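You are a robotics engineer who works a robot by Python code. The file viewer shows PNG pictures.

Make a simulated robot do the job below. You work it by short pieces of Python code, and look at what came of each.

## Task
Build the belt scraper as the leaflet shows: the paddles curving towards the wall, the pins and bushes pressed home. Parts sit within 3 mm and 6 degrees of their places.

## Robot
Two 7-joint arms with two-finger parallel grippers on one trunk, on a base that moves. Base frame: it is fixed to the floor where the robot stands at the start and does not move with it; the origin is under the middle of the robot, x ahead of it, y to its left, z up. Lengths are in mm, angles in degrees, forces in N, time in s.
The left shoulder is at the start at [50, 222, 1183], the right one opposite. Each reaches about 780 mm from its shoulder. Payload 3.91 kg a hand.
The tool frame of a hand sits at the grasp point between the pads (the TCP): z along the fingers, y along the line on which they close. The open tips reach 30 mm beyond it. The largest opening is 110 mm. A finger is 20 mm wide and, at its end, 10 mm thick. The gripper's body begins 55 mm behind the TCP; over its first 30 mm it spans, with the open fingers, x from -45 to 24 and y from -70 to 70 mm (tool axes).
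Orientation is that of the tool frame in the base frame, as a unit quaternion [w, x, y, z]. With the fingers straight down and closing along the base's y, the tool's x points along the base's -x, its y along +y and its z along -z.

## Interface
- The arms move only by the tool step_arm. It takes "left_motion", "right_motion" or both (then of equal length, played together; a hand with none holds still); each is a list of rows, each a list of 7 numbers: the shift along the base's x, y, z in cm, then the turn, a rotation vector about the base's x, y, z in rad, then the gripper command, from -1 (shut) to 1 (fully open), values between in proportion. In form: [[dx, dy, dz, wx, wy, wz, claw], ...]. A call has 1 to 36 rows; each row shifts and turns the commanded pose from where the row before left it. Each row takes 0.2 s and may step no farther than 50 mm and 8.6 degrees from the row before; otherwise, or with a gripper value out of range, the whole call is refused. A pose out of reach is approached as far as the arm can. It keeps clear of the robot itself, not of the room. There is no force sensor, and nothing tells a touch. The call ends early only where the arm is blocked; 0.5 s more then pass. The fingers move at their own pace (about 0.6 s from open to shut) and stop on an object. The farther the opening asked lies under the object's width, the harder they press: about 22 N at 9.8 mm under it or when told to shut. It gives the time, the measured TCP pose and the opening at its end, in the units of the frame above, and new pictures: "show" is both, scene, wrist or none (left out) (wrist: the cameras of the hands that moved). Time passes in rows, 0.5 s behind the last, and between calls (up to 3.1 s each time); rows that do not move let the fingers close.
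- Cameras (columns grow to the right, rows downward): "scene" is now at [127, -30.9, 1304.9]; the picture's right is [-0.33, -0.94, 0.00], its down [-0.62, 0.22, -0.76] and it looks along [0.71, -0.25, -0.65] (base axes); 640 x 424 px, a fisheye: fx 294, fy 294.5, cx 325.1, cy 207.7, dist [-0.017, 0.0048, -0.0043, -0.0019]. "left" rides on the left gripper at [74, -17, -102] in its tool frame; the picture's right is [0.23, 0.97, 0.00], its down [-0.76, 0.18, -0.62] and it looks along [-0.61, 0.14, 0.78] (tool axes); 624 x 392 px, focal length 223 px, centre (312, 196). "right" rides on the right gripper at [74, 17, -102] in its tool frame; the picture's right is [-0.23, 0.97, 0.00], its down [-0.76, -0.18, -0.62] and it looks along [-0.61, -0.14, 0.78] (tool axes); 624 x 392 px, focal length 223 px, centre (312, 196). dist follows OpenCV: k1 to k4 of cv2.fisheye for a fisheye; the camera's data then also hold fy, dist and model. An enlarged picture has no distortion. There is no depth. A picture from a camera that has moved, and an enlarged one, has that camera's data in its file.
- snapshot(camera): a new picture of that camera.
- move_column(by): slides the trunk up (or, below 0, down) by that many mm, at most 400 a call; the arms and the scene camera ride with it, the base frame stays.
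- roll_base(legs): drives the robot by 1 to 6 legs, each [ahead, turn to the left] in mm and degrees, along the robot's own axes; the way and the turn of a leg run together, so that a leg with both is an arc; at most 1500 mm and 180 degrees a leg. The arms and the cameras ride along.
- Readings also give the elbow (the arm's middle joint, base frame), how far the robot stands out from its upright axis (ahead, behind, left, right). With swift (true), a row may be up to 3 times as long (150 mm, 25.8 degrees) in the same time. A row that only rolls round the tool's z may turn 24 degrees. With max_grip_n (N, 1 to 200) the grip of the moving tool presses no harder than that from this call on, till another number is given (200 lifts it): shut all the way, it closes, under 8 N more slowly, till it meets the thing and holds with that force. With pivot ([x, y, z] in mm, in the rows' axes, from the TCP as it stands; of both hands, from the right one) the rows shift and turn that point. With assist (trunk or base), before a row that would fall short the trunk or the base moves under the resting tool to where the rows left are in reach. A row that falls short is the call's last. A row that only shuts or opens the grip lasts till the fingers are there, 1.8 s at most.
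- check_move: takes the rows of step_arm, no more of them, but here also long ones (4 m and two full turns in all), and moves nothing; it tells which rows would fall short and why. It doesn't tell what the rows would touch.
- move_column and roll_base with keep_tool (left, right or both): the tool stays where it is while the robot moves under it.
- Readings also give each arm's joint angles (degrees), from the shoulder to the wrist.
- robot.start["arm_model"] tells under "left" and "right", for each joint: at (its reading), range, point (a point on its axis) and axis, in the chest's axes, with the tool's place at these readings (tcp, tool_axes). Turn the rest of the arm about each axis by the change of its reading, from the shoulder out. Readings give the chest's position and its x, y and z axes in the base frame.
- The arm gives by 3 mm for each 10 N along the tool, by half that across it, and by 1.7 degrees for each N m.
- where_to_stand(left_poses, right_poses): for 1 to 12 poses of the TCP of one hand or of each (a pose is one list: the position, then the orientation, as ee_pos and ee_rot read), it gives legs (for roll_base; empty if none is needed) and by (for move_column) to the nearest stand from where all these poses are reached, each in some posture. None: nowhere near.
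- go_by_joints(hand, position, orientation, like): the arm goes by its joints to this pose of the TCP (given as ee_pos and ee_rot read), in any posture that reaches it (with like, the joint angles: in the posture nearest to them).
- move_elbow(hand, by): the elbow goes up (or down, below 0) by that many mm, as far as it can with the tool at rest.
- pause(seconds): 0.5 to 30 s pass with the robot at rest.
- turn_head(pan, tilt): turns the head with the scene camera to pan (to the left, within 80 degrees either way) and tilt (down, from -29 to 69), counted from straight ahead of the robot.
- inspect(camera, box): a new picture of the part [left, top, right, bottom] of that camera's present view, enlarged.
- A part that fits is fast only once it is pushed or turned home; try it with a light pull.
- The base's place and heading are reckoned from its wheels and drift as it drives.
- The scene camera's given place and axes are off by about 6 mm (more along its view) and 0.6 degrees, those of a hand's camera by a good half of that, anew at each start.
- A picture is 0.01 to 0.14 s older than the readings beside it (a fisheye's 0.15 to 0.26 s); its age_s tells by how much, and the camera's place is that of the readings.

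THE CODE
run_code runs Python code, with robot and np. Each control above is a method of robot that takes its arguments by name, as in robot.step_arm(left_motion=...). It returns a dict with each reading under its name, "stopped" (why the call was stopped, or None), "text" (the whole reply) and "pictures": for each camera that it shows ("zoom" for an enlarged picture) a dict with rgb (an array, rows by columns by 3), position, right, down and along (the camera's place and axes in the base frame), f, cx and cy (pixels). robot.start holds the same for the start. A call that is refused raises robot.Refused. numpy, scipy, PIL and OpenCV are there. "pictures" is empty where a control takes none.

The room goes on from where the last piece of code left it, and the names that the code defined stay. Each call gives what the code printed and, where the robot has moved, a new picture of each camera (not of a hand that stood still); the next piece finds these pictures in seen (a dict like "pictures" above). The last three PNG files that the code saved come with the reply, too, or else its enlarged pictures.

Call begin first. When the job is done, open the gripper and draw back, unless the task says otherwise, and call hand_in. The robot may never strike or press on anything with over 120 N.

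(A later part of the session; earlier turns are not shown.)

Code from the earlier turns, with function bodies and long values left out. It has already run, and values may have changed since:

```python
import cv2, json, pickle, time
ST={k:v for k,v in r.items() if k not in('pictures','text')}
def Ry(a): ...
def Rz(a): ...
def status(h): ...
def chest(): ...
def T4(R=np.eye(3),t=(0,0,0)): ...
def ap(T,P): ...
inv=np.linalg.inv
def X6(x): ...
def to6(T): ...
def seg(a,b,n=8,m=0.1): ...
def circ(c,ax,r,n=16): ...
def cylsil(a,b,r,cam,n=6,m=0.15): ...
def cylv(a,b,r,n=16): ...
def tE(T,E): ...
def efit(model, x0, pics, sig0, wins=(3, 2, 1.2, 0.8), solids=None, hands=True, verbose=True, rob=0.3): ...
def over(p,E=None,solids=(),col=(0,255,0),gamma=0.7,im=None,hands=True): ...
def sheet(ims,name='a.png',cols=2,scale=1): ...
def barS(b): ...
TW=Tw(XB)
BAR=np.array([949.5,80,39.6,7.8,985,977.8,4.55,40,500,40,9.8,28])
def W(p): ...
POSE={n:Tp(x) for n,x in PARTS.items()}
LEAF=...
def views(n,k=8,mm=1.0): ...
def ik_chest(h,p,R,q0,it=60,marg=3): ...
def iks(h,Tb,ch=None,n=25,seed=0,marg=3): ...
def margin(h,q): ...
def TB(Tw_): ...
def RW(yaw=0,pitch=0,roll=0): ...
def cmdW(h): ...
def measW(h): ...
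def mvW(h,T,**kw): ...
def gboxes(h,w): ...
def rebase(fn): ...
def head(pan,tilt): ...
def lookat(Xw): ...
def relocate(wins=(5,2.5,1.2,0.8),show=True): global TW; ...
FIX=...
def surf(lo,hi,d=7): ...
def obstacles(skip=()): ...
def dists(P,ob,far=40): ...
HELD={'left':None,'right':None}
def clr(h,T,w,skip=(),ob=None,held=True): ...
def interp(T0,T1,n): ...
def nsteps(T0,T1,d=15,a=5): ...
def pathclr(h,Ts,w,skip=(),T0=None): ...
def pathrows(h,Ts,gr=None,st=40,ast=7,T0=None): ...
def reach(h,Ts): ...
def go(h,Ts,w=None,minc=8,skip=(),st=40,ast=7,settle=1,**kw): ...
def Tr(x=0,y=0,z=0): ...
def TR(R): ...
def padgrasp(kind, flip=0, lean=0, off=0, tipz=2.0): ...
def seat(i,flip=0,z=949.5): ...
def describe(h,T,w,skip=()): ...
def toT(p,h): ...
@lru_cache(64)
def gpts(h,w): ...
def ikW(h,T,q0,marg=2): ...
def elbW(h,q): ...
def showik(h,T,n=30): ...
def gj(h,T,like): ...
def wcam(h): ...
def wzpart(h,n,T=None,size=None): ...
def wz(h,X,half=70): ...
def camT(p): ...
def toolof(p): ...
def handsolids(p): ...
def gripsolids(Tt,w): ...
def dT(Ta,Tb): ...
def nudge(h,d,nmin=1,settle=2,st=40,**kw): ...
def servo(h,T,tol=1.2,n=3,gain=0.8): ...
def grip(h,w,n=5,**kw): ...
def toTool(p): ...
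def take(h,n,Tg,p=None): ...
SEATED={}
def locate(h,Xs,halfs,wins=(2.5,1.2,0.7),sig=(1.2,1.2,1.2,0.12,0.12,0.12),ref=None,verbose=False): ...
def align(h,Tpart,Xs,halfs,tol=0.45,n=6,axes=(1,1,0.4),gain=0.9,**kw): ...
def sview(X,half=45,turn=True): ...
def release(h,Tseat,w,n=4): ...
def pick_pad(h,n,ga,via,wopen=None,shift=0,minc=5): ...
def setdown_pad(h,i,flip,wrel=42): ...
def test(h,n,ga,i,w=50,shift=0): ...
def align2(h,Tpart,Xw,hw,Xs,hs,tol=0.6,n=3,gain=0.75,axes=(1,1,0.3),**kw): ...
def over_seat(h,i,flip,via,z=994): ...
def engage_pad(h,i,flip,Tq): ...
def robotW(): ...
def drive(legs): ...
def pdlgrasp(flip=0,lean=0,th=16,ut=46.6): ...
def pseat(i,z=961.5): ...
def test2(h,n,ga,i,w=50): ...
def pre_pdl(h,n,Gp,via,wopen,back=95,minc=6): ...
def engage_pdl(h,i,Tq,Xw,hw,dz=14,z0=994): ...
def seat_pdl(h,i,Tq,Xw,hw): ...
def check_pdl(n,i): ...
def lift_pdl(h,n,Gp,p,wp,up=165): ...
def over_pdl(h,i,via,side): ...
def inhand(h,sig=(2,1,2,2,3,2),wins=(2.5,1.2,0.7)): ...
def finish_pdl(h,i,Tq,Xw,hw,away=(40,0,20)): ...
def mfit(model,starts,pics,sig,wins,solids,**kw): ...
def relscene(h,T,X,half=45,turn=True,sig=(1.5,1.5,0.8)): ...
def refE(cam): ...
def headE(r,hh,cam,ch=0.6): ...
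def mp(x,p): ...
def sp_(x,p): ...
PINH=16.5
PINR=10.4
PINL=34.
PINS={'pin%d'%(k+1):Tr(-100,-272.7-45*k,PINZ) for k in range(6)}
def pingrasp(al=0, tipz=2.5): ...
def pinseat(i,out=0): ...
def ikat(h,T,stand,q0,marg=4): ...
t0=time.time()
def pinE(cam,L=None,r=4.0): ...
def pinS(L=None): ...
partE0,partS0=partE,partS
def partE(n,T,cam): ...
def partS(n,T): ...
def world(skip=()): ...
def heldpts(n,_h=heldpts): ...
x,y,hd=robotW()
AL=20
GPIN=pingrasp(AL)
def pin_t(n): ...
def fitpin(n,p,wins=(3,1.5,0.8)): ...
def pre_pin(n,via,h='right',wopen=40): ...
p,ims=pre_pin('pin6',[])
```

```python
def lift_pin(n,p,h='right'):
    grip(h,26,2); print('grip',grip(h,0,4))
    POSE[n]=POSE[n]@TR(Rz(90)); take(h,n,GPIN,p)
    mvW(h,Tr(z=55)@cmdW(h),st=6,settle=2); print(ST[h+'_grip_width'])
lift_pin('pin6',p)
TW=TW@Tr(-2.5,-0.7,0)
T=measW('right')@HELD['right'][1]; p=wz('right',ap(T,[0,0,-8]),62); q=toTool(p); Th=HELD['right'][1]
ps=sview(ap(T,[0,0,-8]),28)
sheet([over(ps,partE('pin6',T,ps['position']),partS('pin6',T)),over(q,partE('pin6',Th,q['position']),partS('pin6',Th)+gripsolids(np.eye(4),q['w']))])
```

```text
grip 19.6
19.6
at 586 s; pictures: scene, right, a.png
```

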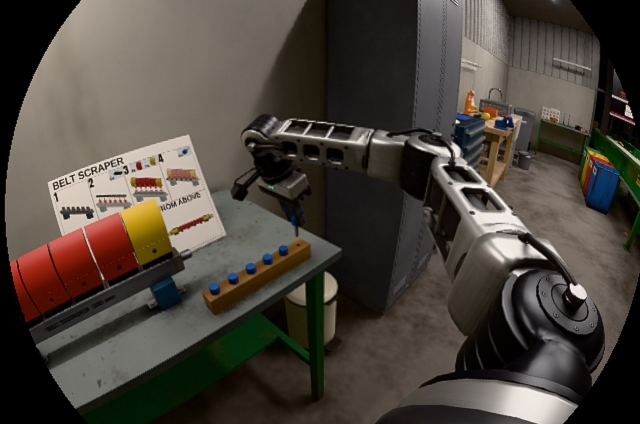

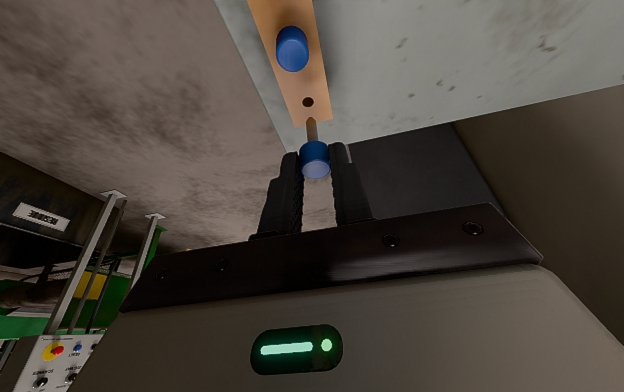

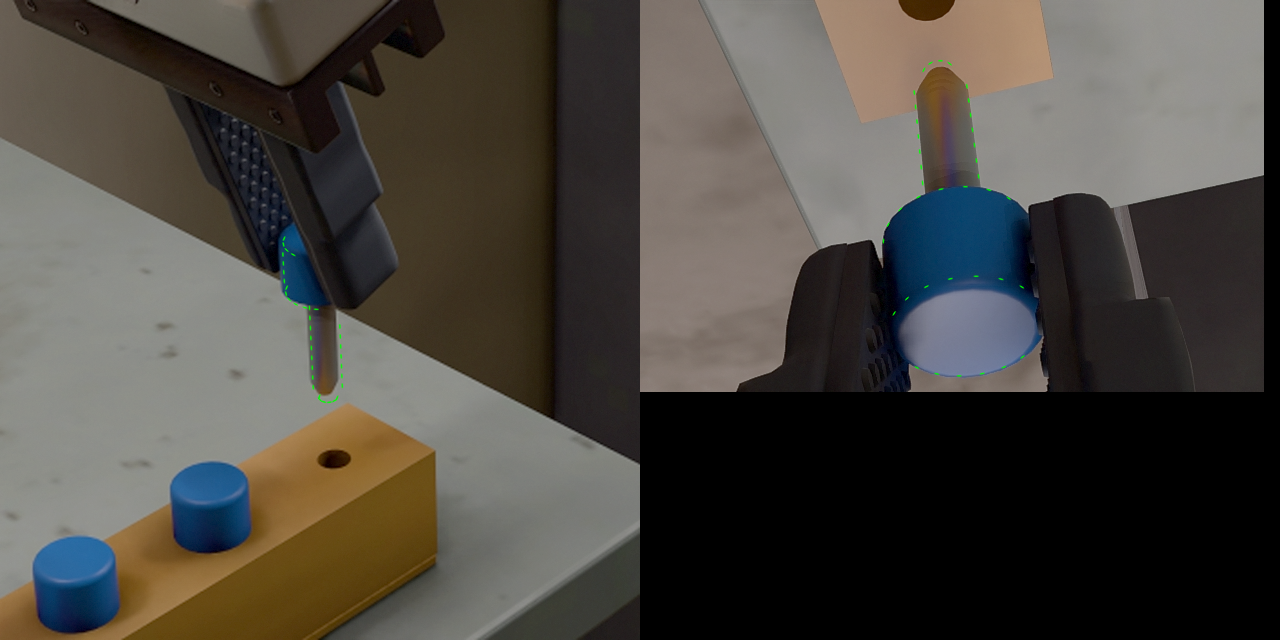

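```python
PINL=33.
def pinE(cam,L=None,r=4.0):
    L=L or PINL; w=np.array([cam[0],cam[1],0.]); w/=np.linalg.norm(w); s=np.cross([0,0,1.],w)
    cone=[seg(k*s*4.01+[0,0,-L+4],k*s*2.0+[0,0,-L],3,0.25) for k in(1,-1)]
    return np.vstack([headE(PINR,PINH,cam),cylsil((0,0,0),(0,0,-L+4),r+0.01,cam,10,0.05),circ((0,0,-L),(0,0,1),1.9,10)]+cone)
def pinS(L=None): 
    L=L or PINL
    return [cylv((0,0,0.6),(0,0,PINH-0.6),PINR-0.25),np.vstack([cylv((0,0,0),(0,0,-L+4),3.95),circ((0,0,-L),(0,0,1),1.9,12)[:,:3]])]
def inhand_pin(h='right',sig=(1,0.7,1,2,1.0,0),wins=(1.5,0.8,0.5),withworld=True):
    n,T0=HELD[h]; p=wz(h,ap(measW(h)@T0,[0,0,-8]),58); q=toTool(p); Ti=inv(toolof(p)); gs=gripsolids(np.eye(4),q['w'])+([ap(Ti,v) for v in world()] if withworld else [])
    f=lambda x: T0@Tr(z=9)@X6(x)@Tr(z=-9)
    x,info=efit(lambda x,p:partE(n,f(x),p['position']),np.zeros(6),[q],sig,wins,solids=lambda x,p:gs+partS(n,f(x)),hands=False)
    HELD[h]=(n,f(x)); print('pin vs plan',to6(GPIN@f(x)),'tip',ap(GPIN@f(x),[0,0,-PINL])); return over(q,partE(n,f(x),q['position']),gs+partS(n,f(x)),gamma=0.6)
i0=inhand_pin(); sheet([i0])
G=inv(HELD['right'][1]); print(np.array(ST['right_joint angles']))
via=[T4(RW(-170),(-130,-400,1010)),T4(Ry(-35)@RW(180),(-130,-280,1010)),pinseat(6,70)@G,pinseat(6,41)@G]
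for k in range(1,5): print(reach('right',via[:k]),pathclr('right',via[:k],20))
```

```text
fit [ 0.11 -0.05  0.26 -0.31 -0.5   0.  ] n 39 med 0.10 inl 0.97 sd [0.61 0.24 0.57 0.47 0.5  0.  ]
pin vs plan [ 0.16 -0.1  -0.12 -0.31 -0.5  -0.  ] tip [  0.45  -0.28 -33.12]
[  96.3   53.7  -93.2   75.4 -105.7  100.   -70.1]
None {'holder': 26.3, 'pin5': 16.1, 'pin4': 29.0}
None {'holder': 26.3, 'pin5': 16.1, 'pin4': 29.0, 'pin3': 39.7}
None {'holder': 26.3, 'pin5': 16.1, 'pin4': 29.0, 'pin3': 39.7, 'padF': 37.4, 'Y2': 36.4, 'bar': 39.4}
None {'holder': 26.3, 'pin5': 16.1, 'pin4': 29.0, 'pin3': 39.7, 'padF': 14.0, 'Y2': 7.4, 'bar': 17.8, 'stubs': 39.3, 'R4': 38.4}
at 586 s; pictures: scene, a.png
```

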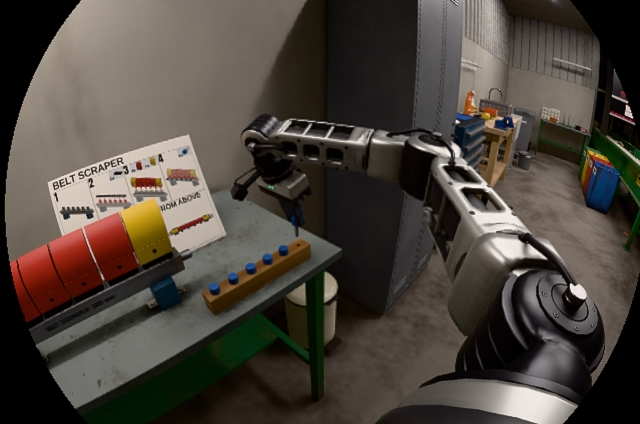

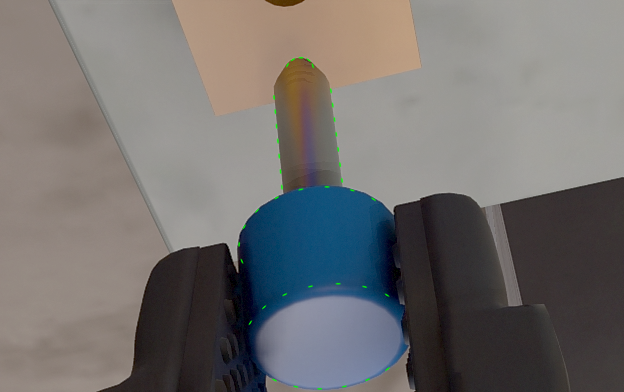

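```python
go('right',via[:3]); status('right'); print(W(ST['right_elbow']))
go('right',via[3],minc=5,st=10); status('right'); print(W(ST['right_elbow']))
i0=inhand_pin()
Xw,hw=[[-14,-185,985]],[130]
T,info,ims,x=locate('right',Xw,hw,verbose=True); print(dT(T@HELD['right'][1],pinseat(6,41)))
Tq,im=relscene('right',T,[-25,-200,980],35); print(dT(Tq,pinseat(6,41)))
sheet([im,np.vstack([i0,ims[0]])])
```

```text
right pos [ 550.2 -468.5  986.1] z [ 0.94 -0.04 -0.35] y [-0.04 -1.   -0.  ] w 19.6 elb [328.1, -675.0, 1239.6] J [120.6, 30.5, -139.0, 129.3, -164.2, 73.6, 127.9] t 591.4
[-330.9  -420.89 1239.6 ]
right pos [ 581.7 -466.9  986.5] z [ 0.94 -0.04 -0.35] y [-0.04 -1.   -0.  ] w 19.6 elb [334.1, -678.2, 1228.0] J [118.0, 30.9, -136.4, 122.7, -163.7, 69.2, 124.2] t 592.5
[-324.75 -423.79 1228.  ]
fit [ 0.31  0.02  0.06 -0.22  0.13  0.  ] n 40 med 0.06 inl 1.00 sd [0.6  0.25 0.55 0.48 0.48 0.  ]
pin vs plan [ 0.46 -0.11 -0.06 -0.53 -0.37 -0.  ] tip [  0.67  -0.42 -33.06]
fit [ 1.47 -0.67  0.44  0.07  0.02 -0.11] n 151 med 0.14 inl 0.86 sd [0.34 0.31 0.38 0.07 0.1  0.08]
[ 0.45 -0.24 -0.38 -0.06  0.07  0.12]
scene: bench [1.44 0.38 0.39] 105 part-bench [-0.42  0.21 -0.15] 28 inl 0.95 1.00
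[ 0.03 -0.03 -0.53 -0.06  0.07  0.12]
at 594 s; pictures: scene, right, a.png
```

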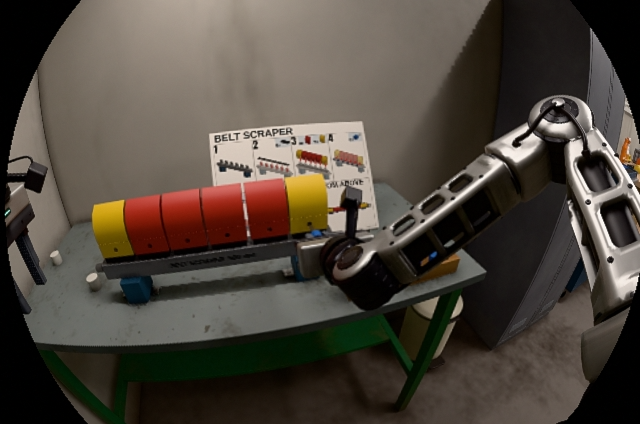

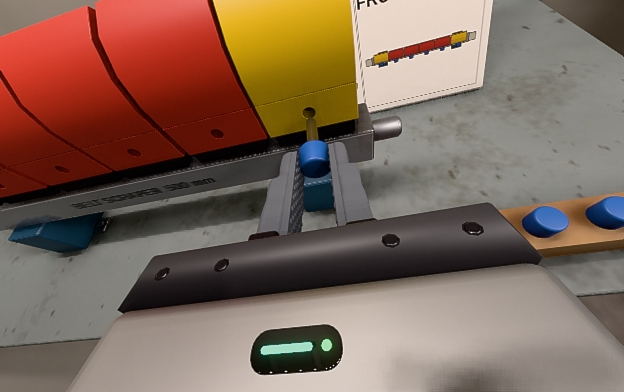

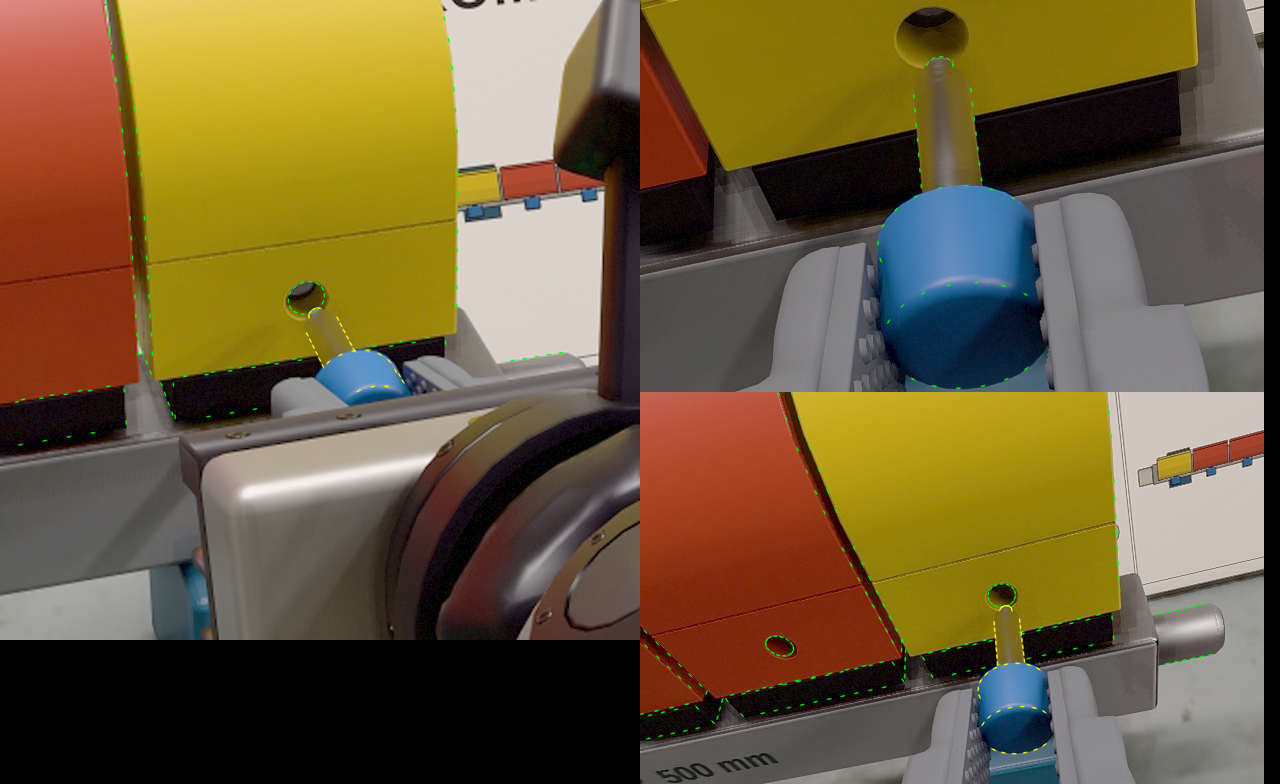

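```python
def pinstate(i,Xw,hw,scene=True):
    T0=HELD['right'][1].copy(); i0=inhand_pin(sig=(1,0.7,2,2,1.0,0),wins=(2,0.8,0.5)); T,info,ims,x=locate('right',Xw,hw); Tq=T@HELD['right'][1]
    print('slip',to6(inv(T0)@HELD['right'][1]),'pin vs seat',dT(Tq,pinseat(i)),'cmd',dT(cmdW('right')@HELD['right'][1],pinseat(i))[:3],'corr',x[:3],'J',ST['right_joint angles'])
    return Tq,[i0,ims[0]]
nudge('right',[24,0.35,0.4],st=2.5)
Tq,ims=pinstate(6,Xw,hw); sheet(ims)
```

```text
fit [ 0.17 -0.03  0.11  0.14  0.27  0.  ] n 26 med 0.06 inl 0.96 sd [0.74 0.27 0.67 0.79 0.81 0.  ]
pin vs plan [ 0.58 -0.12  0.05 -0.38 -0.11 -0.  ] tip [  0.65  -0.35 -32.95]
slip [ 0.13 -0.01  0.11  0.14  0.27  0.  ] pin vs seat [-17.29  -0.11   0.78  -0.01   0.18   0.23] cmd [-17.16   0.33   0.82] corr [ 0.45 -0.58 -0.26] J [112.5, 33.8, -130.0, 117.6, -164.0, 66.9, 117.1]
at 596 s; pictures: scene, right, a.png
```

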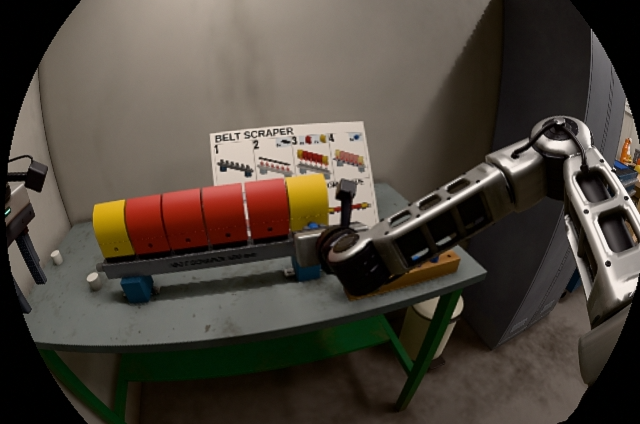

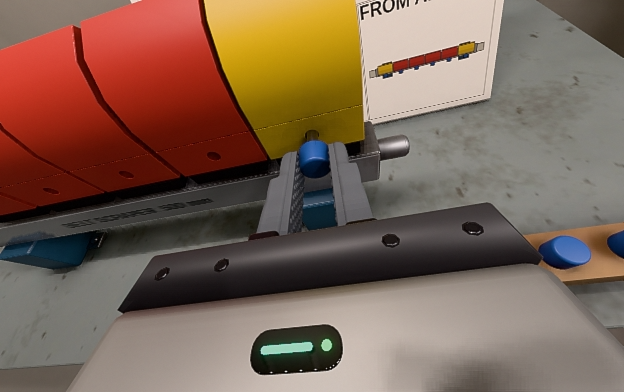

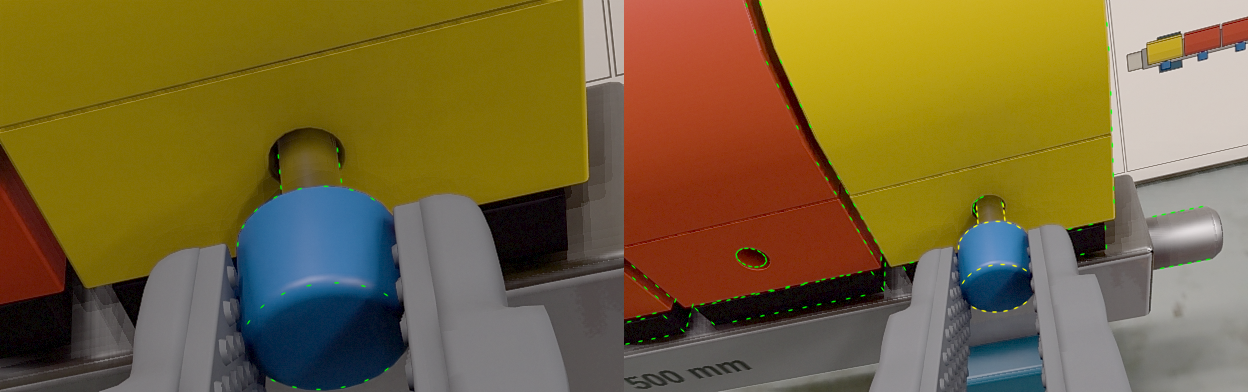

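```python
al=[]
for d in (8,5,4):
    nudge('right',[d,0,-0.2],st=2); Tq,ims=pinstate(6,Xw,hw); al.append(ims[0])
sheet(al+[ims[1]])
```

```text
fit [ 0.04 -0.03  0.17 -0.25 -0.16  0.  ] n 19 med 0.05 inl 1.00 sd [0.74 0.29 0.67 1.11 0.81 0.  ]
pin vs plan [ 0.65 -0.19  0.22 -0.64 -0.26 -0.  ] tip [  0.8   -0.55 -32.78]
slip [ 0.07 -0.07  0.17 -0.25 -0.16 -0.  ] pin vs seat [-13.02   0.09   0.32  -0.12   0.23  -0.2 ] cmd [-9.34  0.26  0.69] corr [ 0.22 -0.21  1.03] J [112.1, 33.4, -129.6, 116.2, -163.5, 66.2, 116.6]
fit [ 0.06  0.04  0.08 -0.39 -0.13  0.  ] n 19 med 0.06 inl 0.95 sd [0.74 0.29 0.67 1.53 0.8  0.  ]
pin vs plan [ 0.74 -0.21  0.3  -1.03 -0.4  -0.  ] tip [  0.97  -0.8  -32.69]
slip [ 0.09 -0.02  0.08 -0.39 -0.13 -0.  ] pin vs seat [-7.4   0.14  0.16 -0.05  0.01 -0.41] cmd [-4.41  0.24  0.58] corr [ 0.06 -0.6   0.77] J [111.8, 33.2, -129.5, 115.0, -163.6, 65.2, 116.3]
fit [ 0.03 -0.13  0.07 -0.42 -0.04  0.  ] n 20 med 0.06 inl 1.00 sd [0.75 0.28 0.68 1.47 0.8  0.  ]
pin vs plan [ 0.77 -0.4   0.37 -1.45 -0.44 -0.  ] tip [  1.02  -1.24 -32.62]
slip [ 0.03 -0.2   0.07 -0.42 -0.04 -0.  ] pin vs seat [-2.    0.03  0.24 -0.1  -0.09 -1.01] cmd [-0.48  0.04  0.41] corr [-0.35  0.2   0.59] J [111.4, 32.9, -129.2, 113.7, -163.5, 64.6, 116.1]
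at 600 s; pictures: scene, right, a.png
```

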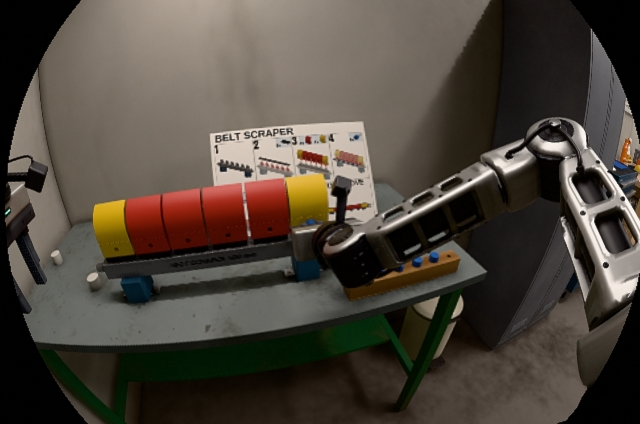

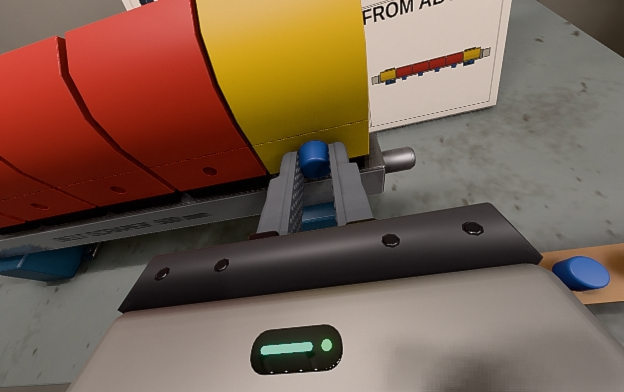

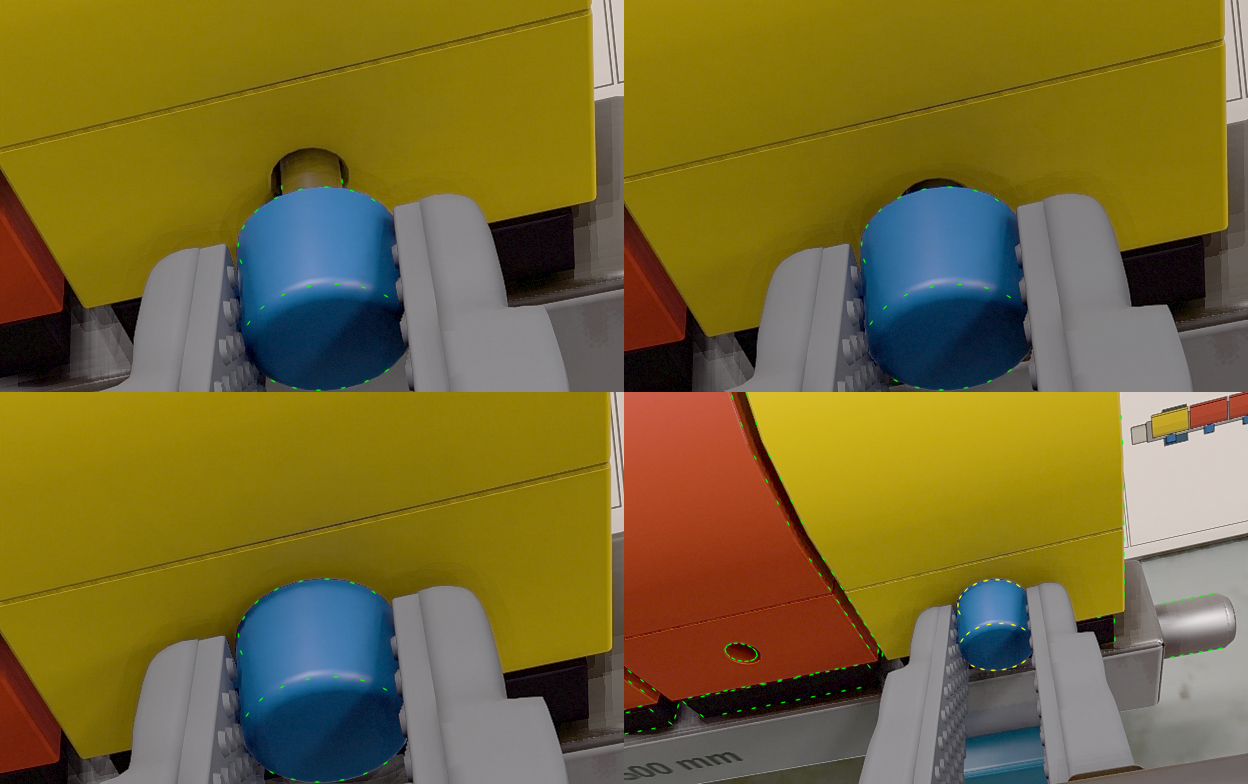

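```python
al=[]
for d in (3,3,3):
    nudge('right',[d,0,0],st=1.5); Tq,ims=pinstate(6,Xw,hw); al.append(ims[0])
sheet(al+[ims[1]])
```

```text
fit [ 0.1   0.08  0.06 -0.32  0.02  0.  ] n 18 med 0.06 inl 1.00 sd [0.75 0.28 0.68 1.41 0.81 0.  ]
pin vs plan [ 0.86 -0.37  0.43 -1.77 -0.42 -0.  ] tip [  1.11  -1.39 -32.56]
slip [ 0.09  0.03  0.06 -0.32  0.02  0.  ] pin vs seat [-0.35  0.07  0.56 -0.15 -0.03 -1.45] cmd [2.46 0.08 0.5 ] corr [ 0.41 -0.44  0.17] J [111.3, 32.7, -129.1, 113.2, -163.3, 64.5, 115.9]
fit [ 0.06  0.08  0.06 -0.18  0.02  0.  ] n 11 med 0.07 inl 1.00 sd [0.88 0.4  0.72 1.57 0.84 0.  ]
pin vs plan [ 0.91 -0.32  0.48 -1.95 -0.41 -0.01] tip [  1.15  -1.44 -32.5 ]
slip [ 0.05  0.05  0.06 -0.18  0.02 -0.  ] pin vs seat [ 0.36  0.09  0.59 -0.08 -0.01 -1.45] cmd [5.41 0.13 0.55] corr [ 1.58 -0.58 -0.66] J [111.2, 32.8, -129.0, 113.0, -163.3, 64.1, 115.8]
fit [-0.03  0.09  0.1  -0.41 -0.09  0.  ] n 11 med 0.07 inl 1.00 sd [0.88 0.4  0.72 1.55 0.84 0.  ]
pin vs plan [ 0.9  -0.3   0.58 -2.36 -0.5  -0.01] tip [  1.19  -1.65 -32.39]
slip [-0.01  0.02  0.1  -0.41 -0.09 -0.  ] pin vs seat [ 0.49  0.27  0.47 -0.1   0.29 -1.86] cmd [8.31 0.15 0.54] corr [ 0.95 -0.29 -0.69] J [111.3, 32.8, -128.9, 112.8, -162.8, 63.7, 115.4]
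at 603 s; pictures: scene, a.png
```

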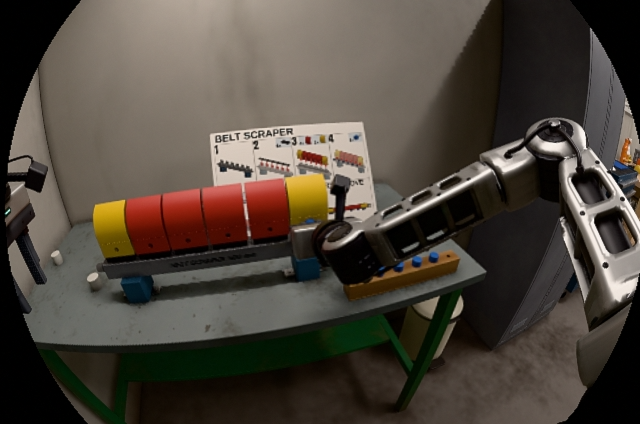

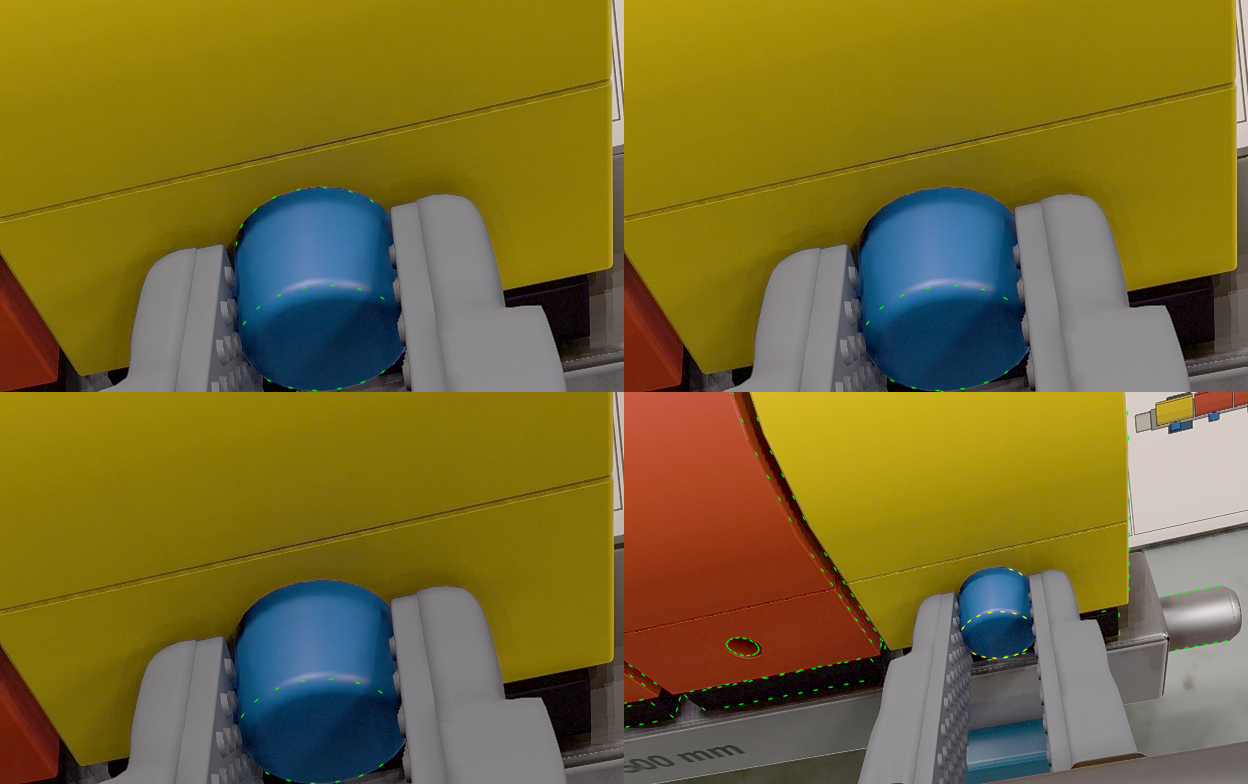

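```python
al=[]
for d in (-8,-2.2):
    nudge('right',[d,0,0],st=2,settle=3); Tq,ims=pinstate(6,Xw,hw); al.append(ims[0])
sheet(al)
```

```text
fit [ 0.04  0.03 -0.01 -0.25  0.02  0.  ] n 11 med 0.09 inl 1.00 sd [0.88 0.41 0.71 1.56 0.85 0.  ]
pin vs plan [ 0.93 -0.3   0.57 -2.6  -0.48 -0.01] tip [  1.21  -1.8  -32.39]
slip [ 0.03 -0.   -0.01 -0.25  0.02  0.  ] pin vs seat [ 0.42  0.25  0.51 -0.12  0.04 -2.13] cmd [0.32 0.15 0.58] corr [ 1.59  0.06 -0.55] J [111.9, 32.6, -129.6, 113.3, -163.1, 64.1, 116.2]
fit [ 0.01  0.    0.01 -0.19  0.    0.  ] n 11 med 0.09 inl 1.00 sd [0.88 0.4  0.71 1.55 0.85 0.  ]
pin vs plan [ 0.94 -0.32  0.58 -2.8  -0.48 -0.01] tip [  1.22  -1.93 -32.38]
slip [ 0.01 -0.03  0.01 -0.19  0.   -0.  ] pin vs seat [ 1.23 -0.17 -0.53 -0.12 -0.05 -2.26] cmd [-1.9   0.12  0.59] corr [ 0.52 -0.57 -0.11] J [111.8, 32.7, -129.6, 113.4, -163.4, 64.2, 116.3]
at 605 s; pictures: scene, a.png
```

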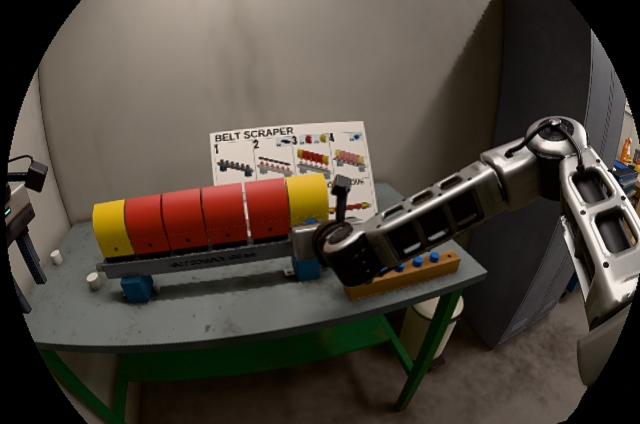

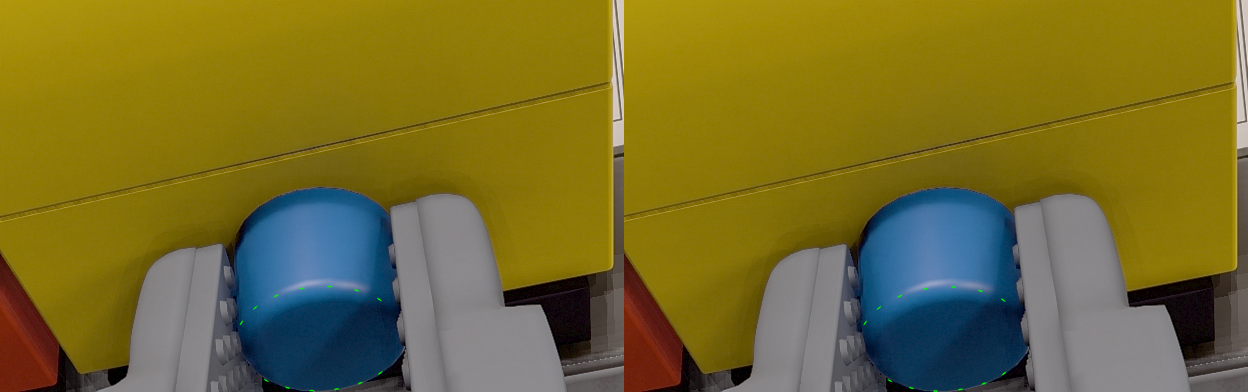

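```python
def leave_pin(i):
    n=HELD['right'][0]; release('right',pinseat(i,-0.5),34); nudge('right',[-45,0,8],st=10)
    pn=[k for k,v in SEATED.items() if v==i][0]
    p=wz('right',[-14,(3.5-i)*80,990],100); ws=world((pn,)); T0=POSE[pn]
    return over(p,partE(n,POSE[n],p['position']),world(),gamma=0.7)
nudge('right',[7,0,0],st=2); nudge('right',[-4.5,0,0],st=2)
i6=leave_pin(6); POSE['Y2']=Tr(0.5,-200+0.3,961.5)
def back_to_holder(y0): return [Tr(-40,0,15)@cmdW('right'),T4(Ry(-35)@RW(180),(-130,(y0-400)/2,1020)),T4(RW(-170),(-130,-400,1020))]
p,ims=pre_pin('pin5',back_to_holder(-200)); lift_pin('pin5',p); i0=inhand_pin()
def to_hole(i,ymid=None):
    G=inv(HELD['right'][1]); y=(3.5-i)*80
    go('right',[Tr(z=20)@cmdW('right'),T4(RW(-170),(-130,-380,1015)),T4(Ry(-35)@RW(180),(-130,(y-380)/2 if ymid is None else ymid,1015)),pinseat(i,70)@G]); go('right',pinseat(i,41)@G,minc=4,st=10); status('right')
    return aim(i)
def aim(i):
    y=(3.5-i)*80; pn=[k for k,v in SEATED.items() if v==i][0]; dy=(POSE[pn][1,3]-y)*0.6
    i0=inhand_pin(); Xw,hw=[[-14,y+(15 if i==6 else -15 if i==1 else 0),985]],[130]; Tg=Tr(y=dy)@pinseat(i,39)
    for k in range(5):
        T,info,ims,x=locate('right',Xw,hw); Tq=T@HELD['right'][1]; e=dT(Tg,Tq); tip=ap(Tq,[0,0,-PINL])-ap(Tg,[0,0,-PINL]); print(' err',-e,'tip',tip,'n',info['n'],'med %.2f'%info['med'],'corr',x[:3])
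        if (np.abs(tip[1:]).max()<0.55 and abs(tip[0])<2.5) or k==4: break
        d=dT(Tg@inv(HELD['right'][1]),T); nudge('right',d*0.55)
    return Tq,tip,Xw,hw,[i0,ims[0]]
Tq,tip,Xw,hw,i2=to_hole(5); sheet([i6,ims[1]]+i2)
```

```text
fit [ -99.58 -453.59  889.  ] n 37 med 0.09 inl 0.89 sd [0.12 0.18 0.  ]
fit [-100.03 -453.25  889.  ] n 38 med 0.15 inl 0.92 sd [0.13 0.21 0.  ]
fit [ -99.98 -453.36  889.  ] n 38 med 0.14 inl 0.87 sd [0.13 0.22 0.  ]
at grasp [ 1.58  0.22  0.25  0.11 -0.   -0.14]
fit [-100.59 -453.49  889.  ] n 37 med 0.12 inl 0.86 sd [0.13 0.22 0.  ]
at grasp [ 1.3  -0.86  0.09  0.15  0.09 -0.18]
fit [-100.11 -452.62  889.  ] n 38 med 0.08 inl 0.89 sd [0.13 0.21 0.  ]
at grasp [-0.99  0.18 -0.07 -0.29  0.08  0.18]
fit [ -99.8  -453.66  889.  ] n 36 med 0.14 inl 0.92 sd [0.13 0.23 0.  ]
at grasp [-0.11  0.77 -0.12 -0.29  0.11  0.24]
grip 19.2
19.2
fit [ 0.29 -0.04  0.18 -0.34 -0.73  0.  ] n 37 med 0.07 inl 1.00 sd [0.6  0.25 0.55 0.49 0.53 0.  ]
pin vs plan [-0.2  -0.1   0.25 -0.34 -0.73 -0.  ] tip [  0.22  -0.29 -32.75]
right pos [ 585.4 -386.1  987.9] z [ 0.93 -0.04 -0.35] y [-0.05 -1.   -0.  ] w 19.2 elb [367.7, -635.6, 1182.5] J [105.7, 22.1, -119.1, 115.7, -158.1, 79.6, 115.1] t 632.1
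fit [ 0.31 -0.    0.16 -0.12 -0.03  0.  ] n 37 med 0.05 inl 1.00 sd [0.61 0.26 0.56 0.5  0.48 0.  ]
pin vs plan [ 0.12 -0.12  0.41 -0.45 -0.76 -0.  ] tip [  0.56  -0.38 -32.58]
 err [-1.4   0.59  0.59  0.18 -0.03 -0.17] tip [-1.4   0.49  0.61] n 145 med 0.15 corr [ 0.47 -0.28 -0.02]
 err [-0.2   0.32 -0.51  0.17 -0.01 -0.19] tip [-0.2   0.21 -0.51] n 155 med 0.16 corr [ 0.38 -1.01  0.04]
at 633 s; pictures: scene, right, a.png
```

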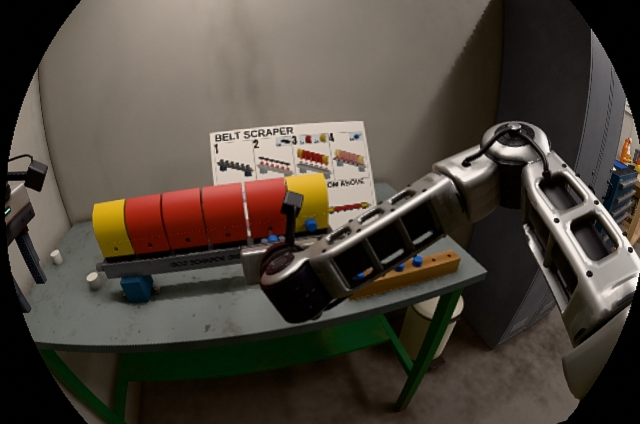

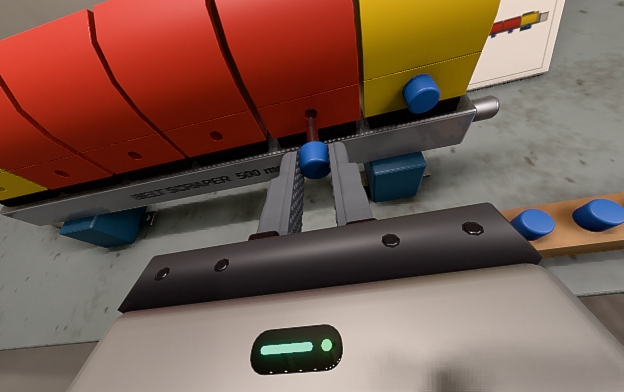

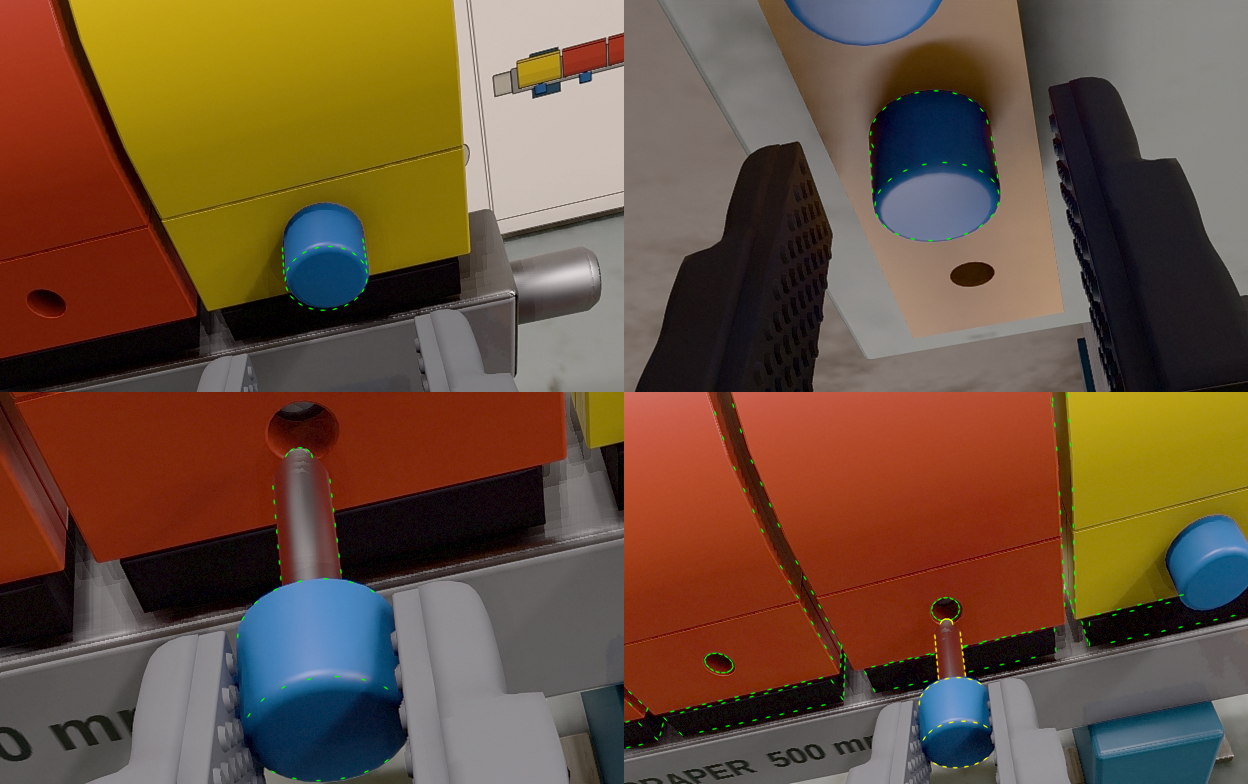

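```python
def pinstate(i,Xw,hw,rot=0.25):
    T0=HELD['right'][1].copy(); i0=inhand_pin(sig=(0.7,0.4,2,rot,rot,0),wins=(2,0.8,0.5)); T,info,ims,x=locate('right',Xw,hw); Tq=T@HELD['right'][1]
    e=dT(Tq,pinseat(i)); c=dT(cmdW('right')@HELD['right'][1],pinseat(i))[:3]; s=to6(inv(T0)@HELD['right'][1])
    print('   >> slip',s[:3],'pin vs seat',e,'cmd',c,'corr',x[:3])
    return e,c,s,[i0,ims[0]]
def insert_pin(i,Tq,tip,Xw,hw):
    if np.abs(tip[1:]).max()>1.0: raise RuntimeError('not aimed')
    nudge('right',[14-tip[0],-tip[1]*0.5,-tip[2]*0.5],st=2); e,c,s,im0=pinstate(i,Xw,hw,1.0)
    if e[0]<-28.5 or abs(s[2])>1: sheet(im0); print('blocked at mouth'); return False
    nudge('right',[-15-e[0],0,0],st=2); e,c,s,im1=pinstate(i,Xw,hw)
    if e[0]<-19.5 or abs(s[2])>1: sheet(im1); print('blocked at tongue'); return False
    nudge('right',[0-c[0],0,0],st=2); e,c,s,im1=pinstate(i,Xw,hw)
    nudge('right',[8-c[0],0,0],st=1.5,settle=3); e,c,s,im2=pinstate(i,Xw,hw)
    if e[0]<-0.9: sheet(im2); print('not home'); return False
    e0=e[0]; nudge('right',[-2.2-c[0],0,0],st=2,settle=3); e,c,s,im3=pinstate(i,Xw,hw); print('moved on pull',e[0]-e0)
    nudge('right',[7,0,0],st=2); nudge('right',[-4.5,0,0],st=2)
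    pn=[k for k,v in SEATED.items() if v==i][0]; i4=leave_pin(i); POSE[pn]=Tr(0.5,(POSE[pn][1,3]+(3.5-i)*80)/2,961.5)
    sheet([im0[0],im2[0],im3[0],i4]); return True
import io,contextlib
def quiet(f,*a,**k):
    b=io.StringIO()
    try:
        with contextlib.redirect_stdout(b): return f(*a,**k)
    finally: print('\n'.join(l for l in b.getvalue().splitlines() if not l.startswith(('fit [','pin vs plan'))))
quiet(insert_pin,5,Tq,tip,Xw,hw)
```

```text
>> slip [ 0.14 -0.01  0.15] pin vs seat [-25.21  -0.75   0.51   0.2    0.04  -0.28] cmd [-26.34  -0.46   0.39] corr [ 1.21 -0.18  0.38]
   >> slip [0.1  0.06 0.14] pin vs seat [-16.37  -0.35   0.43   0.18  -0.01  -0.31] cmd [-16.27  -0.4    0.5 ] corr [ 0.82 -1.06  0.23]
   >> slip [ 0.01 -0.07  0.06] pin vs seat [-1.85 -0.16  0.31  0.21  0.26 -0.07] cmd [-0.06 -0.46  0.51] corr [ 0.23 -0.04  0.1 ]
   >> slip [-0.05  0.01  0.37] pin vs seat [ 1.05  0.08 -0.15  0.07  0.21  0.02] cmd [ 7.63 -0.45  0.46] corr [-0.02 -1.09  0.59]
   >> slip [-0.02  0.02  0.02] pin vs seat [ 1.01  0.08 -0.29  0.05 -0.2   0.01] cmd [-2.22 -0.43  0.44] corr [-0.11 -1.06  0.23]
moved on pull -0.03607824612074495
at 648 s; pictures: scene, right, a.png
```

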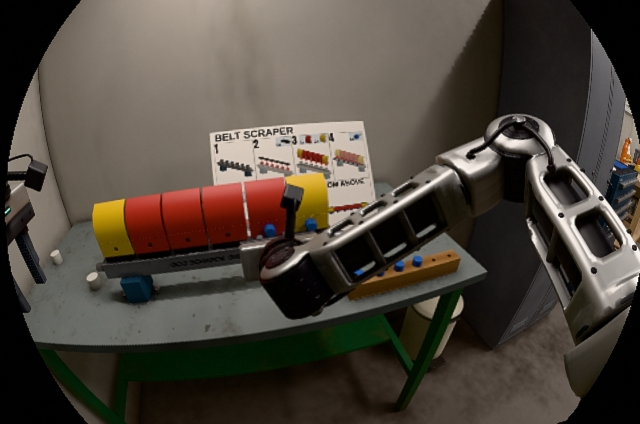

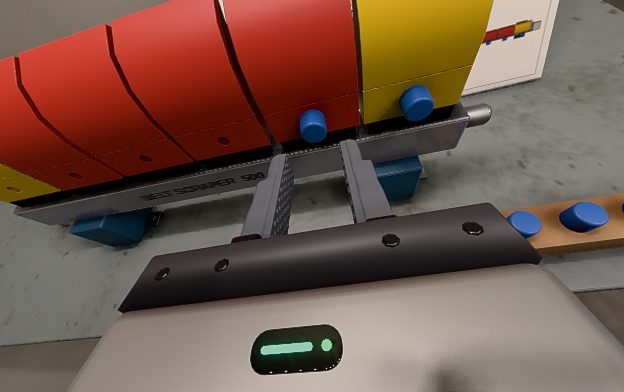

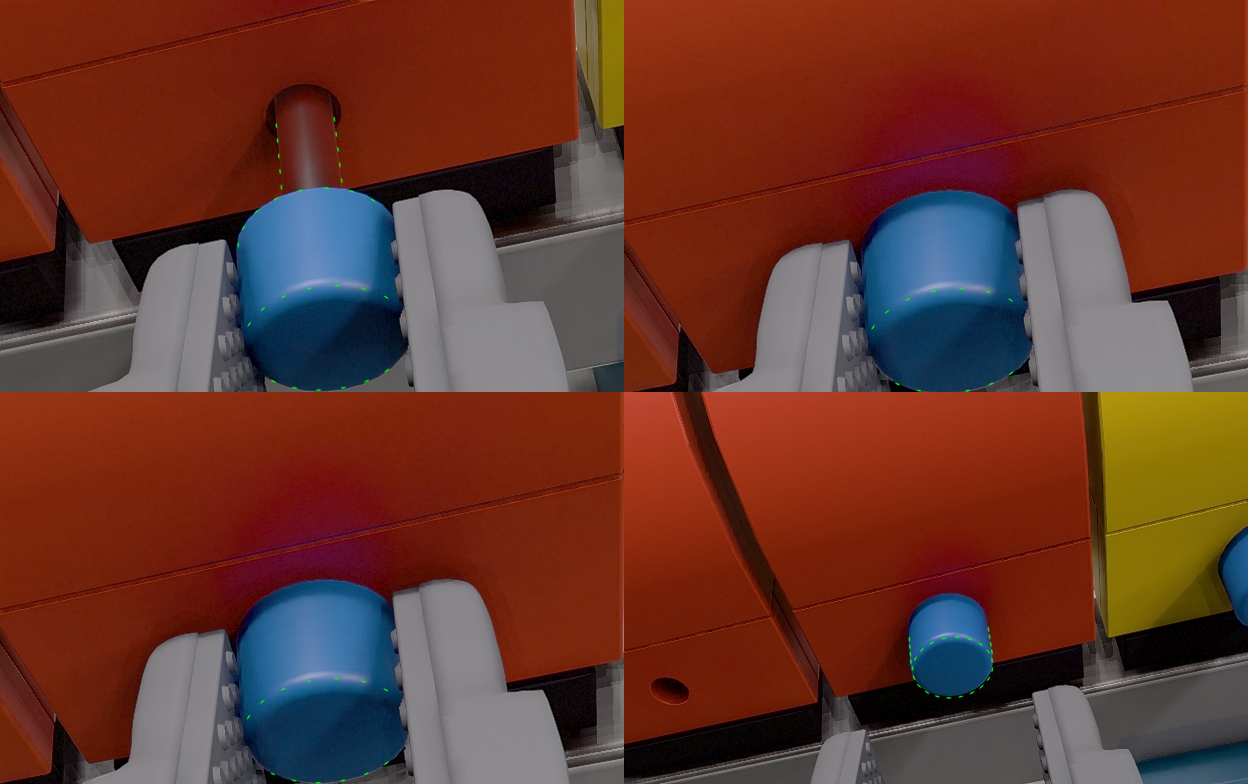

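```python
def do_pin(n,i,via):
    p,ims=pre_pin(n,via); lift_pin(n,p); inhand_pin()
    Tq,tip,Xw,hw,i2=to_hole(i); sheet(i2,'b.png'); return insert_pin(i,Tq,tip,Xw,hw)
print(quiet(do_pin,'pin4',4,back_to_holder(-120)))
```

```text
at grasp [ 0.13 -0.36  1.33  0.05 -0.1  -0.07]
at grasp [-0.03 -1.72 -0.89  0.05 -0.05 -0.18]
at grasp [ 0.29  0.13  0.81  0.09 -0.01 -0.15]
grip 19.4
19.4
right pos [ 587.4 -308.4  985.7] z [ 0.94 -0.04 -0.35] y [-0.04 -1.   -0.01] w 19.4 elb [386.5, -547.0, 1201.5] J [107.7, 4.9, -120.6, 105.3, -150.1, 80.8, 120.8] t 667.7
 err [-2.34 -1.61 -0.79  0.26 -0.05 -0.19] tip [-2.34 -1.72 -0.76] n 160 med 0.15 corr [ 0.55 -0.59  0.37]
 err [-1.66 -0.42  0.3  -0.16 -0.1   0.11] tip [-1.67 -0.36  0.36] n 156 med 0.15 corr [ 0.47  0.13 -0.05]
   >> slip [ 0.08 -0.01  0.06] pin vs seat [-23.47   0.11   0.89  -0.12   0.14   0.1 ] cmd [-24.13   1.07   0.55] corr [-0.02 -0.59  1.01]
   >> slip [ 0.03 -0.07  0.03] pin vs seat [-16.51  -0.1    0.56  -0.16   0.06   0.12] cmd [-15.69   0.99   0.58] corr [ 0.41 -0.13  0.6 ]
   >> slip [0.09 0.01 0.14] pin vs seat [-3.01 -0.01  0.61 -0.17  0.15 -0.05] cmd [-0.14  1.01  0.68] corr [ 0.19 -0.72  0.29]
   >> slip [0.   0.04 0.39] pin vs seat [ 0.72  0.28 -0.2  -0.27  0.46 -0.19] cmd [7.61 1.05 0.68] corr [-0.4  -0.47 -0.09]
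   >> slip [0.05 0.   0.05] pin vs seat [ 0.67  0.12 -0.16 -0.13  0.11  0.05] cmd [-2.25  1.05  0.72] corr [ 0.24 -0.66  0.06]
moved on pull -0.046590182900040134
True
at 683 s; pictures: scene, right, b.png, a.png
```

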